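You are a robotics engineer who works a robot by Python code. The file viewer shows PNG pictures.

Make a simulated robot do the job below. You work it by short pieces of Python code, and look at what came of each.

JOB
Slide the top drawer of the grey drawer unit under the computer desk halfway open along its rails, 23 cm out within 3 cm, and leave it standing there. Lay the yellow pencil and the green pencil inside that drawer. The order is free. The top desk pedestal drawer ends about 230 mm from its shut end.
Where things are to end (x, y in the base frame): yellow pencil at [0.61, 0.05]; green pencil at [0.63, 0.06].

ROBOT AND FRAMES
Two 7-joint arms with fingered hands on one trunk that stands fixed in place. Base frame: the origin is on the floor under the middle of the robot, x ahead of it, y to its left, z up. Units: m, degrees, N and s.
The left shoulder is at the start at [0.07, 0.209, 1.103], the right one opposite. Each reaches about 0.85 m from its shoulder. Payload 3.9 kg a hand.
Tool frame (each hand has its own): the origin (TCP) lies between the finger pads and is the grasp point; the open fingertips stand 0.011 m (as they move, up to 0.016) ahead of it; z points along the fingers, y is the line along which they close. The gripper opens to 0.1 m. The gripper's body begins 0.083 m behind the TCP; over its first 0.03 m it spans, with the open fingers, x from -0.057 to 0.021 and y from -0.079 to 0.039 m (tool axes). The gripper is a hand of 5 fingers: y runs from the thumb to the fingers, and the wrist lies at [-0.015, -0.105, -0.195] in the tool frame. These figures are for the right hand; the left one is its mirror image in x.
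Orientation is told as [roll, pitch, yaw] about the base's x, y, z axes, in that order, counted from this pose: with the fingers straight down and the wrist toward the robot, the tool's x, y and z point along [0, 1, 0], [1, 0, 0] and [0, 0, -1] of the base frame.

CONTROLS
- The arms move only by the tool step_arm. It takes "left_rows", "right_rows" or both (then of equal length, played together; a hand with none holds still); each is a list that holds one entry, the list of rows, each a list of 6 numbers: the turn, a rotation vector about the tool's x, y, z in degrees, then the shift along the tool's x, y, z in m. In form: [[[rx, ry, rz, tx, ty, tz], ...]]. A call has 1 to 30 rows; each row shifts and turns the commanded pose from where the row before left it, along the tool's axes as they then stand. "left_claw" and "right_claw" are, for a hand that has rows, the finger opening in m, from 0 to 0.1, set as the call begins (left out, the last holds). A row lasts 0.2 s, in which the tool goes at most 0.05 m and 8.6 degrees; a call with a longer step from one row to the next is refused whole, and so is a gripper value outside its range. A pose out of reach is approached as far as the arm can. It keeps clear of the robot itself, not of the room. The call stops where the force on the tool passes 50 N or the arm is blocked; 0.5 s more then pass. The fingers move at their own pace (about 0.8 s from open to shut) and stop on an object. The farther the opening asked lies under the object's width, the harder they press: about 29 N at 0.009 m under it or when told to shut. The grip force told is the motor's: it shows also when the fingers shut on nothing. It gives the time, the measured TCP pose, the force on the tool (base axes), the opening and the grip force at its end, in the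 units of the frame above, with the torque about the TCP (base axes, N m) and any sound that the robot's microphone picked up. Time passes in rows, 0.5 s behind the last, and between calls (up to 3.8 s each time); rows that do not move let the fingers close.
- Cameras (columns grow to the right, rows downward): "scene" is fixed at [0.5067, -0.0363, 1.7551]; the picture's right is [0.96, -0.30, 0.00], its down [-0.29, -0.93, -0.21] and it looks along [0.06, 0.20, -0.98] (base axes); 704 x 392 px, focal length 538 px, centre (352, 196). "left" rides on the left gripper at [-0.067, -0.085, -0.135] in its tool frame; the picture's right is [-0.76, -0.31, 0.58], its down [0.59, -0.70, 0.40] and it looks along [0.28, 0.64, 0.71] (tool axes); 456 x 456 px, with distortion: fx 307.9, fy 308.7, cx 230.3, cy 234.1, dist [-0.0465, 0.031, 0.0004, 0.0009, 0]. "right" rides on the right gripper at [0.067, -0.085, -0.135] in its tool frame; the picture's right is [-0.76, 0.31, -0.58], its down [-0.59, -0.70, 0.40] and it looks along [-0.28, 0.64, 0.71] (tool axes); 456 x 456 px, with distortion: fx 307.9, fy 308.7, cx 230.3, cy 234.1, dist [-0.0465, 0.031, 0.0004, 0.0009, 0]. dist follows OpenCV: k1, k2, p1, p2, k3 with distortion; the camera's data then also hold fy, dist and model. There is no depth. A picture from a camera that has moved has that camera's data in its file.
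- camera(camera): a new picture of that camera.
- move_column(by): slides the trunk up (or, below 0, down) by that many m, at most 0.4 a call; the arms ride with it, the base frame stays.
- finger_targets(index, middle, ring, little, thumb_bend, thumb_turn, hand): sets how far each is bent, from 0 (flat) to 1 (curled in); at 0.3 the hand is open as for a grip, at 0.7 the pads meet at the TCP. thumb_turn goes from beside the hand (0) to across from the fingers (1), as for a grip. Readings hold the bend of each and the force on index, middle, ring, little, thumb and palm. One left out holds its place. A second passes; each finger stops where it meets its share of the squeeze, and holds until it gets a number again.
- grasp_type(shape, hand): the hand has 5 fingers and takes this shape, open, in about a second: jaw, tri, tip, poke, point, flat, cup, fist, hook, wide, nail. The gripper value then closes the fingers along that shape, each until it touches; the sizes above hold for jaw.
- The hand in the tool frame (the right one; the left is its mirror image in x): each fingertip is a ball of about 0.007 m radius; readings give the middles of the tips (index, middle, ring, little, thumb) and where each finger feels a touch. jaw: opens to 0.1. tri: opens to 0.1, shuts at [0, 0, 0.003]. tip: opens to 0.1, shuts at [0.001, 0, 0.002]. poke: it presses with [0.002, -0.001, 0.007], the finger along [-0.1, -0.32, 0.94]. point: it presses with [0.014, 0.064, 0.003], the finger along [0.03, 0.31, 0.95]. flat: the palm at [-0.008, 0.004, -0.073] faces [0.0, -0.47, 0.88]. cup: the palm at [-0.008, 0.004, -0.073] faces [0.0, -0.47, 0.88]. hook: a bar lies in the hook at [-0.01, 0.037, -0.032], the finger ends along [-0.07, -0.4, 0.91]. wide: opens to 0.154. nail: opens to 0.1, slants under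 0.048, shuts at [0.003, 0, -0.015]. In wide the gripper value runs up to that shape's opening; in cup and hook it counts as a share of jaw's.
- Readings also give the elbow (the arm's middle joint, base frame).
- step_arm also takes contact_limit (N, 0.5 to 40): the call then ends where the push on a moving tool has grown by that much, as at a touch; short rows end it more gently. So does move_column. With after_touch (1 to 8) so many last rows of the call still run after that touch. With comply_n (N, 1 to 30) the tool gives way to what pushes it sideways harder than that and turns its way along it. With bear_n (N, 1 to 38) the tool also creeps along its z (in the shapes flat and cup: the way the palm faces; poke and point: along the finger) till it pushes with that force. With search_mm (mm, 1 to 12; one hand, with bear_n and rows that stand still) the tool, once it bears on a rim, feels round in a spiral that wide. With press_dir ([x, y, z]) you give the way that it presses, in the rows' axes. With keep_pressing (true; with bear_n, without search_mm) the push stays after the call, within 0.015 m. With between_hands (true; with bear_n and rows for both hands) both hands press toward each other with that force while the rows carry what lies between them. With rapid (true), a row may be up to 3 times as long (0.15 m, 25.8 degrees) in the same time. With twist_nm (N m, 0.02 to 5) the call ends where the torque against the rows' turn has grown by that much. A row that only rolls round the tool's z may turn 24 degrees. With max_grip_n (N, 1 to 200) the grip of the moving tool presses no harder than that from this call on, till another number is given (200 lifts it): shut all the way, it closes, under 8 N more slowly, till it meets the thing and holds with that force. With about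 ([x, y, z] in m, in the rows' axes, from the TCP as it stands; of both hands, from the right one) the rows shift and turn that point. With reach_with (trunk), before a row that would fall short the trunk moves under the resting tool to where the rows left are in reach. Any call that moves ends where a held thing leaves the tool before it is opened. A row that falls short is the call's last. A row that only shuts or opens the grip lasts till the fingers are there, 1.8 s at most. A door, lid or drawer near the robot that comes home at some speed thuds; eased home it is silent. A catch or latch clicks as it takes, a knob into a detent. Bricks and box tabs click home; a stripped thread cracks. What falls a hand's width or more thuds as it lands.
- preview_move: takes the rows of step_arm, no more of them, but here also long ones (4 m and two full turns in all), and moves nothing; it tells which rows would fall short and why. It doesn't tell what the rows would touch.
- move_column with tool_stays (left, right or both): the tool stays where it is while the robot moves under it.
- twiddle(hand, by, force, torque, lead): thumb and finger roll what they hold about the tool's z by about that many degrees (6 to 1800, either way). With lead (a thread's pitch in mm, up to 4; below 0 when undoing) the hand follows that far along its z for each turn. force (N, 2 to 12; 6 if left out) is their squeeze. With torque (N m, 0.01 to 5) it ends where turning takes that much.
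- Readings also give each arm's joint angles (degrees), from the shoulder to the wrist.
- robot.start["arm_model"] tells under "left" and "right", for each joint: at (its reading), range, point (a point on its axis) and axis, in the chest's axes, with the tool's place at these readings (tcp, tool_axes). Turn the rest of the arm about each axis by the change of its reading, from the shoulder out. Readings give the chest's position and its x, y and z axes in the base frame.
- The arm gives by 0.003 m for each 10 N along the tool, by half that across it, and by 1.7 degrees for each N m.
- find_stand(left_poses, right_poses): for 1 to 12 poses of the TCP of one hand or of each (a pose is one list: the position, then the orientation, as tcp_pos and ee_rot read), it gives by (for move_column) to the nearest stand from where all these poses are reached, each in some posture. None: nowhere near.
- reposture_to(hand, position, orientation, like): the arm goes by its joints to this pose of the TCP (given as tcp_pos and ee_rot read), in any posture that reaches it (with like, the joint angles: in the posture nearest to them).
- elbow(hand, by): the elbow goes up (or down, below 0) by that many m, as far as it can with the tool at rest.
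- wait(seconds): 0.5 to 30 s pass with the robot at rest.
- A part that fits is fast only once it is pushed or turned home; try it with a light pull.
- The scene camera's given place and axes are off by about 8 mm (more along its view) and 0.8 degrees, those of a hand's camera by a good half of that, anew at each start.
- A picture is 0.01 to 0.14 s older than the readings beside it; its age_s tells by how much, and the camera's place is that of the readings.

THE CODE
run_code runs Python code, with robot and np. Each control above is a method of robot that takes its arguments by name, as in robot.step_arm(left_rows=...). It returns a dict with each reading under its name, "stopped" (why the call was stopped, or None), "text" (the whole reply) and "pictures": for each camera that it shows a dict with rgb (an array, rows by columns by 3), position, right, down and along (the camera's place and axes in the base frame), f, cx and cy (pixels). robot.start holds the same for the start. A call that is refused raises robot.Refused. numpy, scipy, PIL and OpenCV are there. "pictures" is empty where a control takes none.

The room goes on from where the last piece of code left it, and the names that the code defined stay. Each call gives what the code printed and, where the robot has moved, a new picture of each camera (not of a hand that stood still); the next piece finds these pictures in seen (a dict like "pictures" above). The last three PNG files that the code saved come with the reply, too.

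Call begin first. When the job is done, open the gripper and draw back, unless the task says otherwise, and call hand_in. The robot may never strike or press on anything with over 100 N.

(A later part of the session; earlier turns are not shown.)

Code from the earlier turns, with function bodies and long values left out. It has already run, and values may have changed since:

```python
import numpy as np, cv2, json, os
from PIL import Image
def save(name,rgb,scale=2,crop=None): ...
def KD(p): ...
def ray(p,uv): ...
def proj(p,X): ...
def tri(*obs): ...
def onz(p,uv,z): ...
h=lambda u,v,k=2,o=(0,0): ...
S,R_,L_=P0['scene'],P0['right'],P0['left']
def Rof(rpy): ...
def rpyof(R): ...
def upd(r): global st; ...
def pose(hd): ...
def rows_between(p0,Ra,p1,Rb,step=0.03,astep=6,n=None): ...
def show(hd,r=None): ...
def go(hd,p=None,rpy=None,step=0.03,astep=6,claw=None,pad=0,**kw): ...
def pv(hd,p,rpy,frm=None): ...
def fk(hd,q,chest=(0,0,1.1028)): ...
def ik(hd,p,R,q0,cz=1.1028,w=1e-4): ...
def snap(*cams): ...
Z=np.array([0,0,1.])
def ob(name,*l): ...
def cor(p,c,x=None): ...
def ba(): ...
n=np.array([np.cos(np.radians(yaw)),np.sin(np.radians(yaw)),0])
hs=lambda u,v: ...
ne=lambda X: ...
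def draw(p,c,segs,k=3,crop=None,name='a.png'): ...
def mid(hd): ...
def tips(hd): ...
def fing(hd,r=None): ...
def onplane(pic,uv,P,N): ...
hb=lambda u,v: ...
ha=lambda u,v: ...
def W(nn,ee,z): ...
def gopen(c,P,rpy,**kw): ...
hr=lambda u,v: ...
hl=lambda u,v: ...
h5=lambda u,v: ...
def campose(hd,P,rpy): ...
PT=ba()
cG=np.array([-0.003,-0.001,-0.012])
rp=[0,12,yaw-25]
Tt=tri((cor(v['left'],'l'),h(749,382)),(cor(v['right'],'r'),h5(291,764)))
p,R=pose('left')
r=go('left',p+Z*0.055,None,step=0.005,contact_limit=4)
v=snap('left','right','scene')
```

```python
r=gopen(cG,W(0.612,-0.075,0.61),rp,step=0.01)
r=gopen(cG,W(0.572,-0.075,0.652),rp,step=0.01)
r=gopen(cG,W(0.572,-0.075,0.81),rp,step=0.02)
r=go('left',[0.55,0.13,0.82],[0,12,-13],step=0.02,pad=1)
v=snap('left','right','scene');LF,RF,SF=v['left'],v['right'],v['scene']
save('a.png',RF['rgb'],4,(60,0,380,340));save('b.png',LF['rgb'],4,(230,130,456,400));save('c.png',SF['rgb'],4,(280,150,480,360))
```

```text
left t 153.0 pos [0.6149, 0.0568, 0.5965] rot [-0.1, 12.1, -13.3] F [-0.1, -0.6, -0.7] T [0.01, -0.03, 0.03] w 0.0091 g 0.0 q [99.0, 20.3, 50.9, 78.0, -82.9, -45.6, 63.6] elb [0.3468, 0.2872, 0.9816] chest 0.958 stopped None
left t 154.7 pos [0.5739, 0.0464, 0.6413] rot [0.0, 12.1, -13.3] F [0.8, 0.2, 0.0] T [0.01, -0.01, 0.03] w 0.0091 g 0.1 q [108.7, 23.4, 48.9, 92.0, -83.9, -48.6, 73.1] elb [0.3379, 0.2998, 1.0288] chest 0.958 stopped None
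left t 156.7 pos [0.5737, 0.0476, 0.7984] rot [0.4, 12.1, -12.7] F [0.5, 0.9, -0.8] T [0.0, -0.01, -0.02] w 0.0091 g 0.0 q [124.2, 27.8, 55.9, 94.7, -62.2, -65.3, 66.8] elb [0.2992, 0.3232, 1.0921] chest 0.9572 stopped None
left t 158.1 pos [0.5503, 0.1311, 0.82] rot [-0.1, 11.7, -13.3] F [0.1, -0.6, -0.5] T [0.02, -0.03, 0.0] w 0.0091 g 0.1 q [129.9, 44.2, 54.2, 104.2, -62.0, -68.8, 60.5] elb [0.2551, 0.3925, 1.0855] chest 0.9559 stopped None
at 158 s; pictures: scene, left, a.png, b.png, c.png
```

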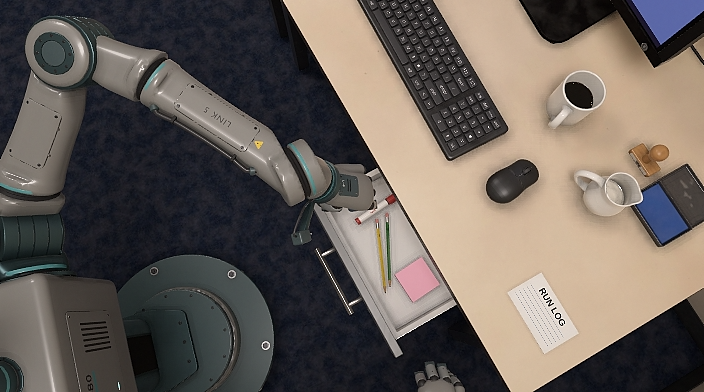

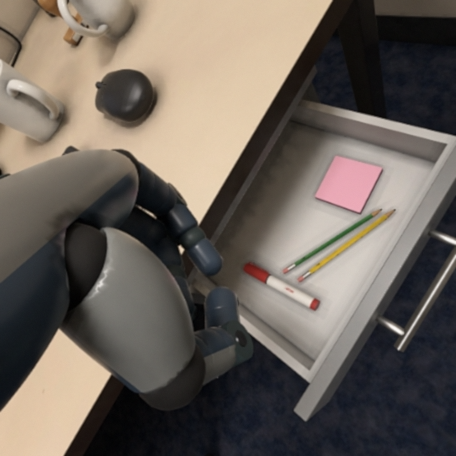

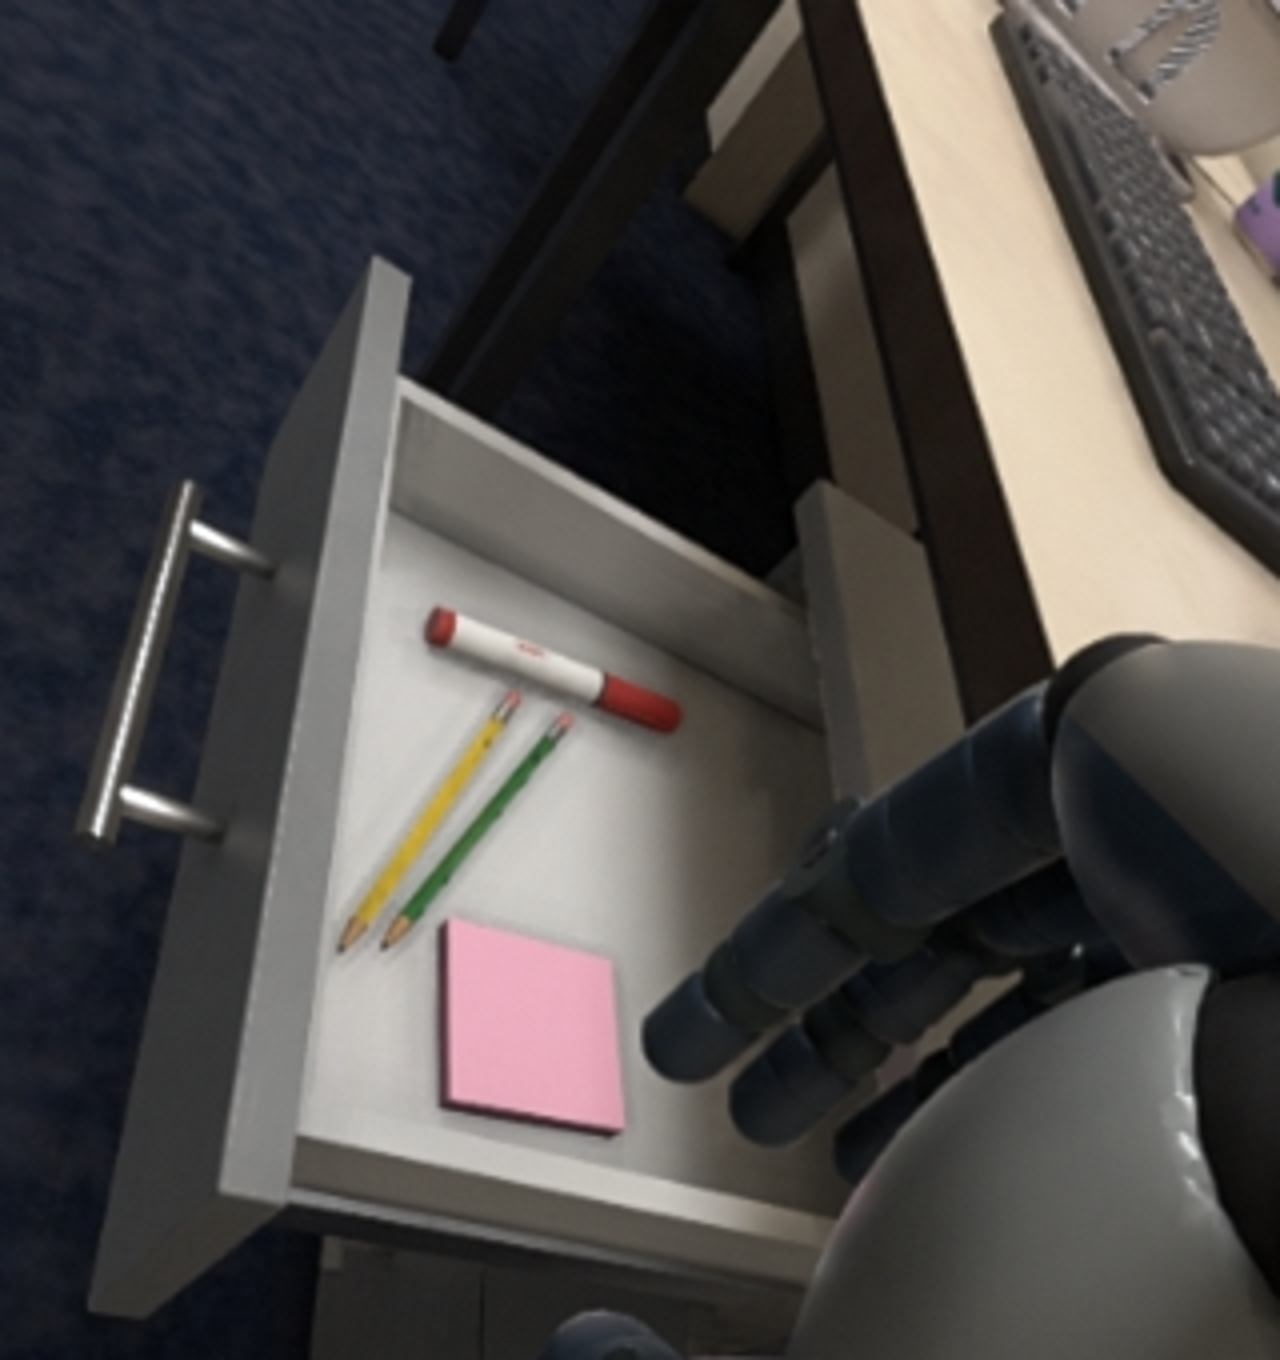

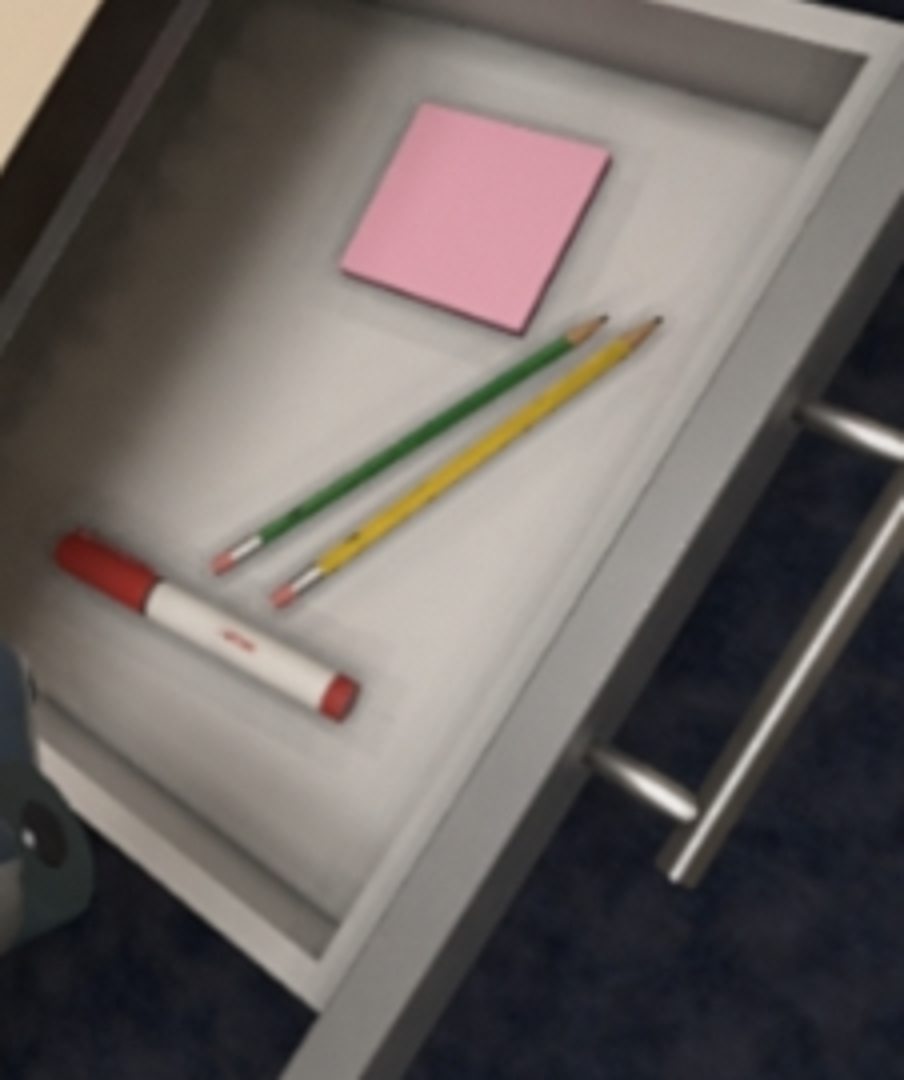

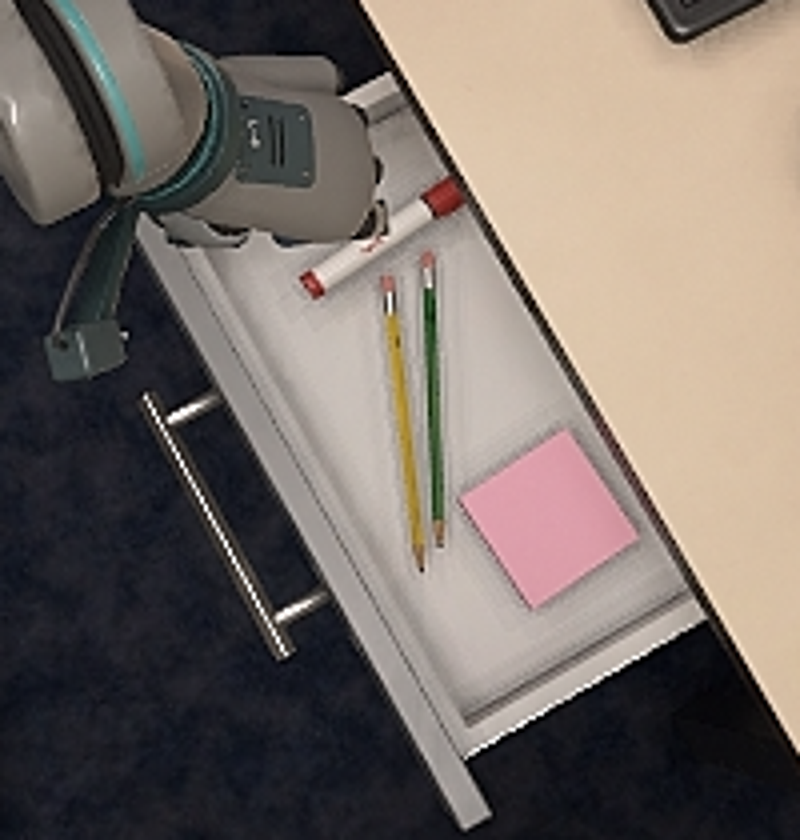

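```python
hL=lambda u,v:h(u,v,4,(230,130));hS=lambda u,v:h(u,v,4,(280,150))
def t3(a,b,c): return tri((cor(RF,'r'),hr(*a)),(cor(LF,'l'),hL(*b)),(cor(SF,'s'),hS(*c)))
yt=t3((339,950),(662,318),(422,572));ye=t3((516,693),(275,602),(387,277))
gt=t3((383,948),(608,317),(441,548));ge=t3((568,716),(215,567),(428,253))
print('yellow',(yt[0]+ye[0])/2,yt,ye);print('green',(gt[0]+ge[0])/2,gt,ge)
hl_=t3((188,484),(677,874),(146,396));print('handle',hl_,'out',(PT['h1L']-hl_[0])@n)
go('left',[0.50,0.33,0.90],[0,0,0],step=0.025)
r=upd(robot.grasp_type(shape='jaw',hand='left'))
go('right',[0.53,-0.28,0.88],[0,0,25],step=0.025,claw=0.1)
r=upd(robot.step_arm(left_rows=[[[0]*6]*3],left_claw=0.1,max_grip_n=200))
r=upd(robot.wait(seconds=2));show('left');show('right')
v=snap('scene')
d=np.abs(v['scene']['rgb'].astype(int)-S['rgb'].astype(int)).max(2).astype(np.uint8)
save('a.png',v['scene']['rgb'],2);Image.fromarray(np.clip(d*3.0,0,255).astype(np.uint8)).save('b.png')
```

```text
yellow [0.6158 0.0503 0.4956] (array([ 0.5998, -0.035 ,  0.4953]), array([0.0007, 0.0002, 0.0006])) (array([0.6317, 0.1356, 0.496 ]), array([0.0003, 0.0002, 0.0003]))
green [0.637  0.0589 0.495 ] (array([ 0.6145, -0.0249,  0.4947]), array([0.0004, 0.0002, 0.0006])) (array([0.6594, 0.1426, 0.4954]), array([0.0005, 0.0003, 0.0002]))
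handle (array([0.4755, 0.1051, 0.5212]), array([0.0002, 0.0007, 0.0009])) out 0.23335300112318788
left t 160.4 pos [0.5006, 0.3292, 0.8999] rot [-0.1, 0.3, 0.1] F [-0.1, 0.5, 0.4] T [0.02, 0.02, 0.01] w 0.0091 g 0.1 q [152.6, 84.1, 48.9, 116.9, -68.3, -89.6, 59.0] elb [0.1124, 0.491, 0.99] chest 0.957 stopped None
right t 163.8 pos [0.531, -0.2796, 0.8805] rot [-0.2, -0.1, 25.1] F [0.1, -0.3, -0.2] T [-0.04, -0.01, -0.02] w 0.0977 g 0.1 q [169.6, 60.5, 15.7, 109.6, -46.9, -54.4, 14.1] elb [0.1253, -0.4564, 1.0966] chest 0.9565 stopped None
left t 166.6 pos [0.5016, 0.3289, 0.901] rot [0.1, 0.4, 0.0] F [0.9, 0.8, -0.1] T [-0.03, 0.01, 0.01] w 0.0998 g 0.1 q [152.6, 84.0, 48.9, 116.9, -68.3, -89.8, 59.1] elb [0.1107, 0.4904, 0.9944] chest 0.956 stopped None
right t 166.6 pos [0.5295, -0.2804, 0.8794] rot [-0.1, -0.1, 25.2] F [0.3, -0.3, 0.1] T [-0.01, -0.01, -0.02] w 0.0977 g 0.0 q [169.6, 60.6, 15.5, 109.6, -46.8, -54.4, 13.8] elb [0.1253, -0.4564, 1.0966] chest 0.956 stopped None
at 167 s; pictures: scene, right, left, a.png, b.png
```

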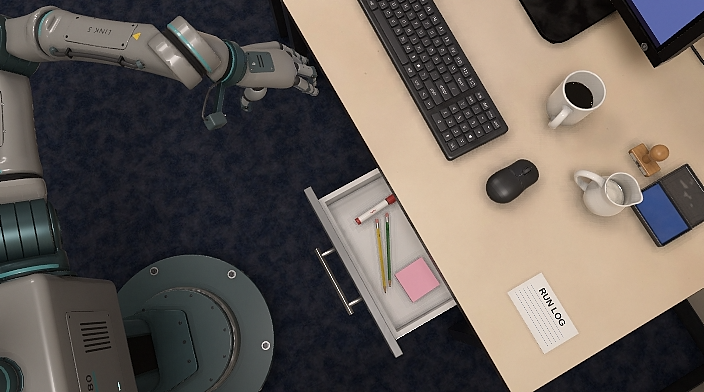

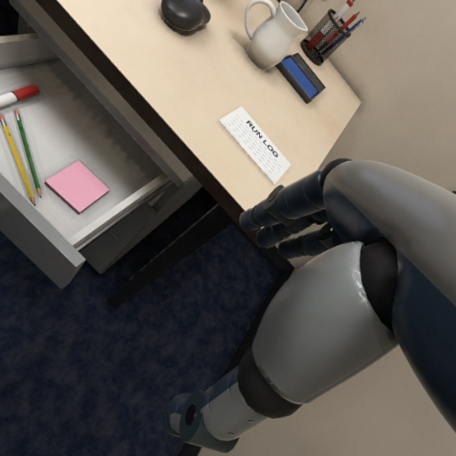

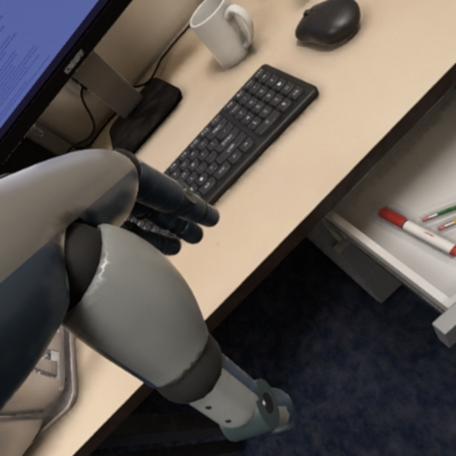

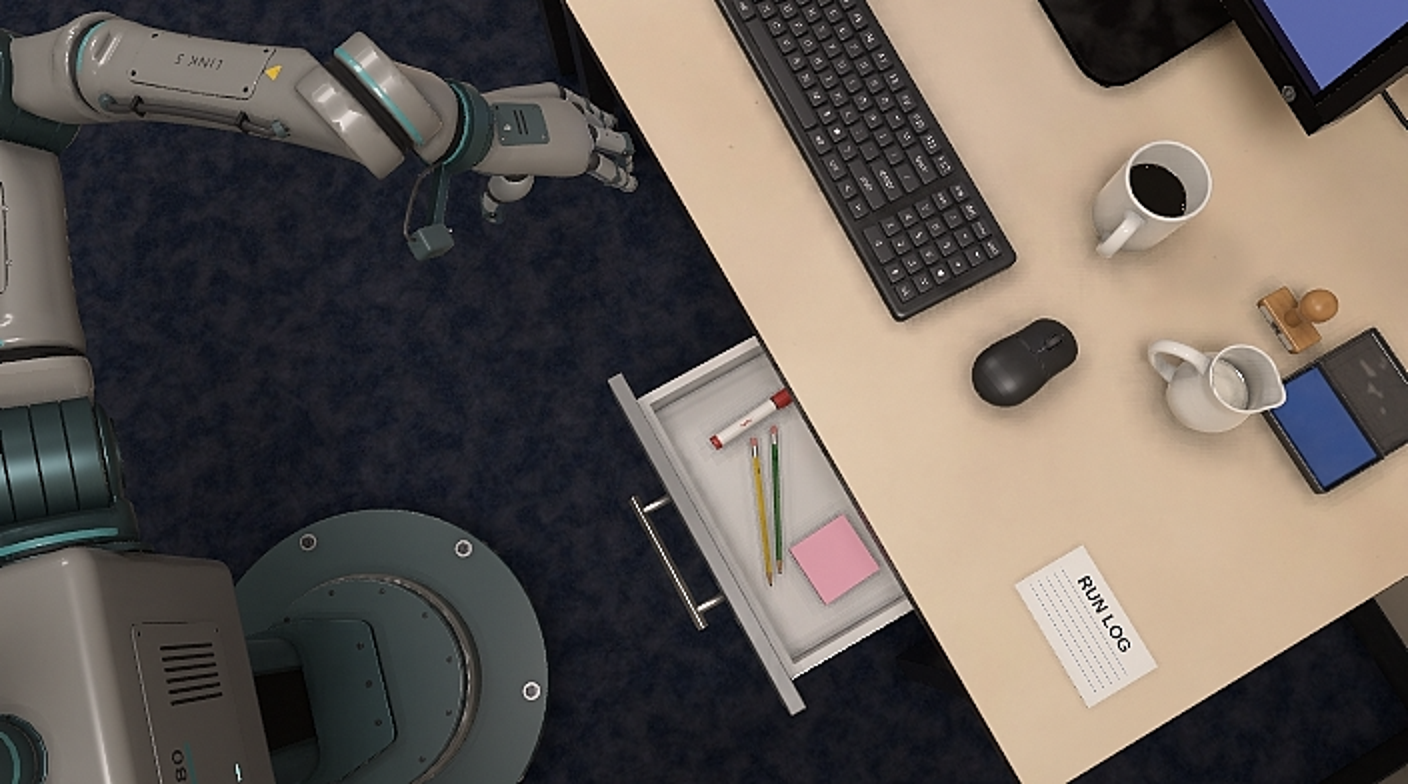

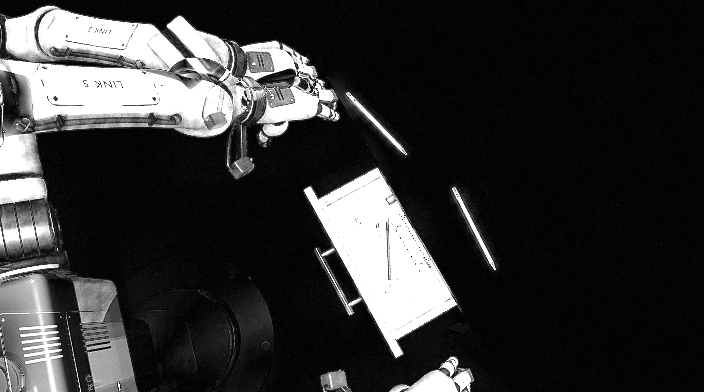

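Request:
hand_in()

```text
Handed in.
```

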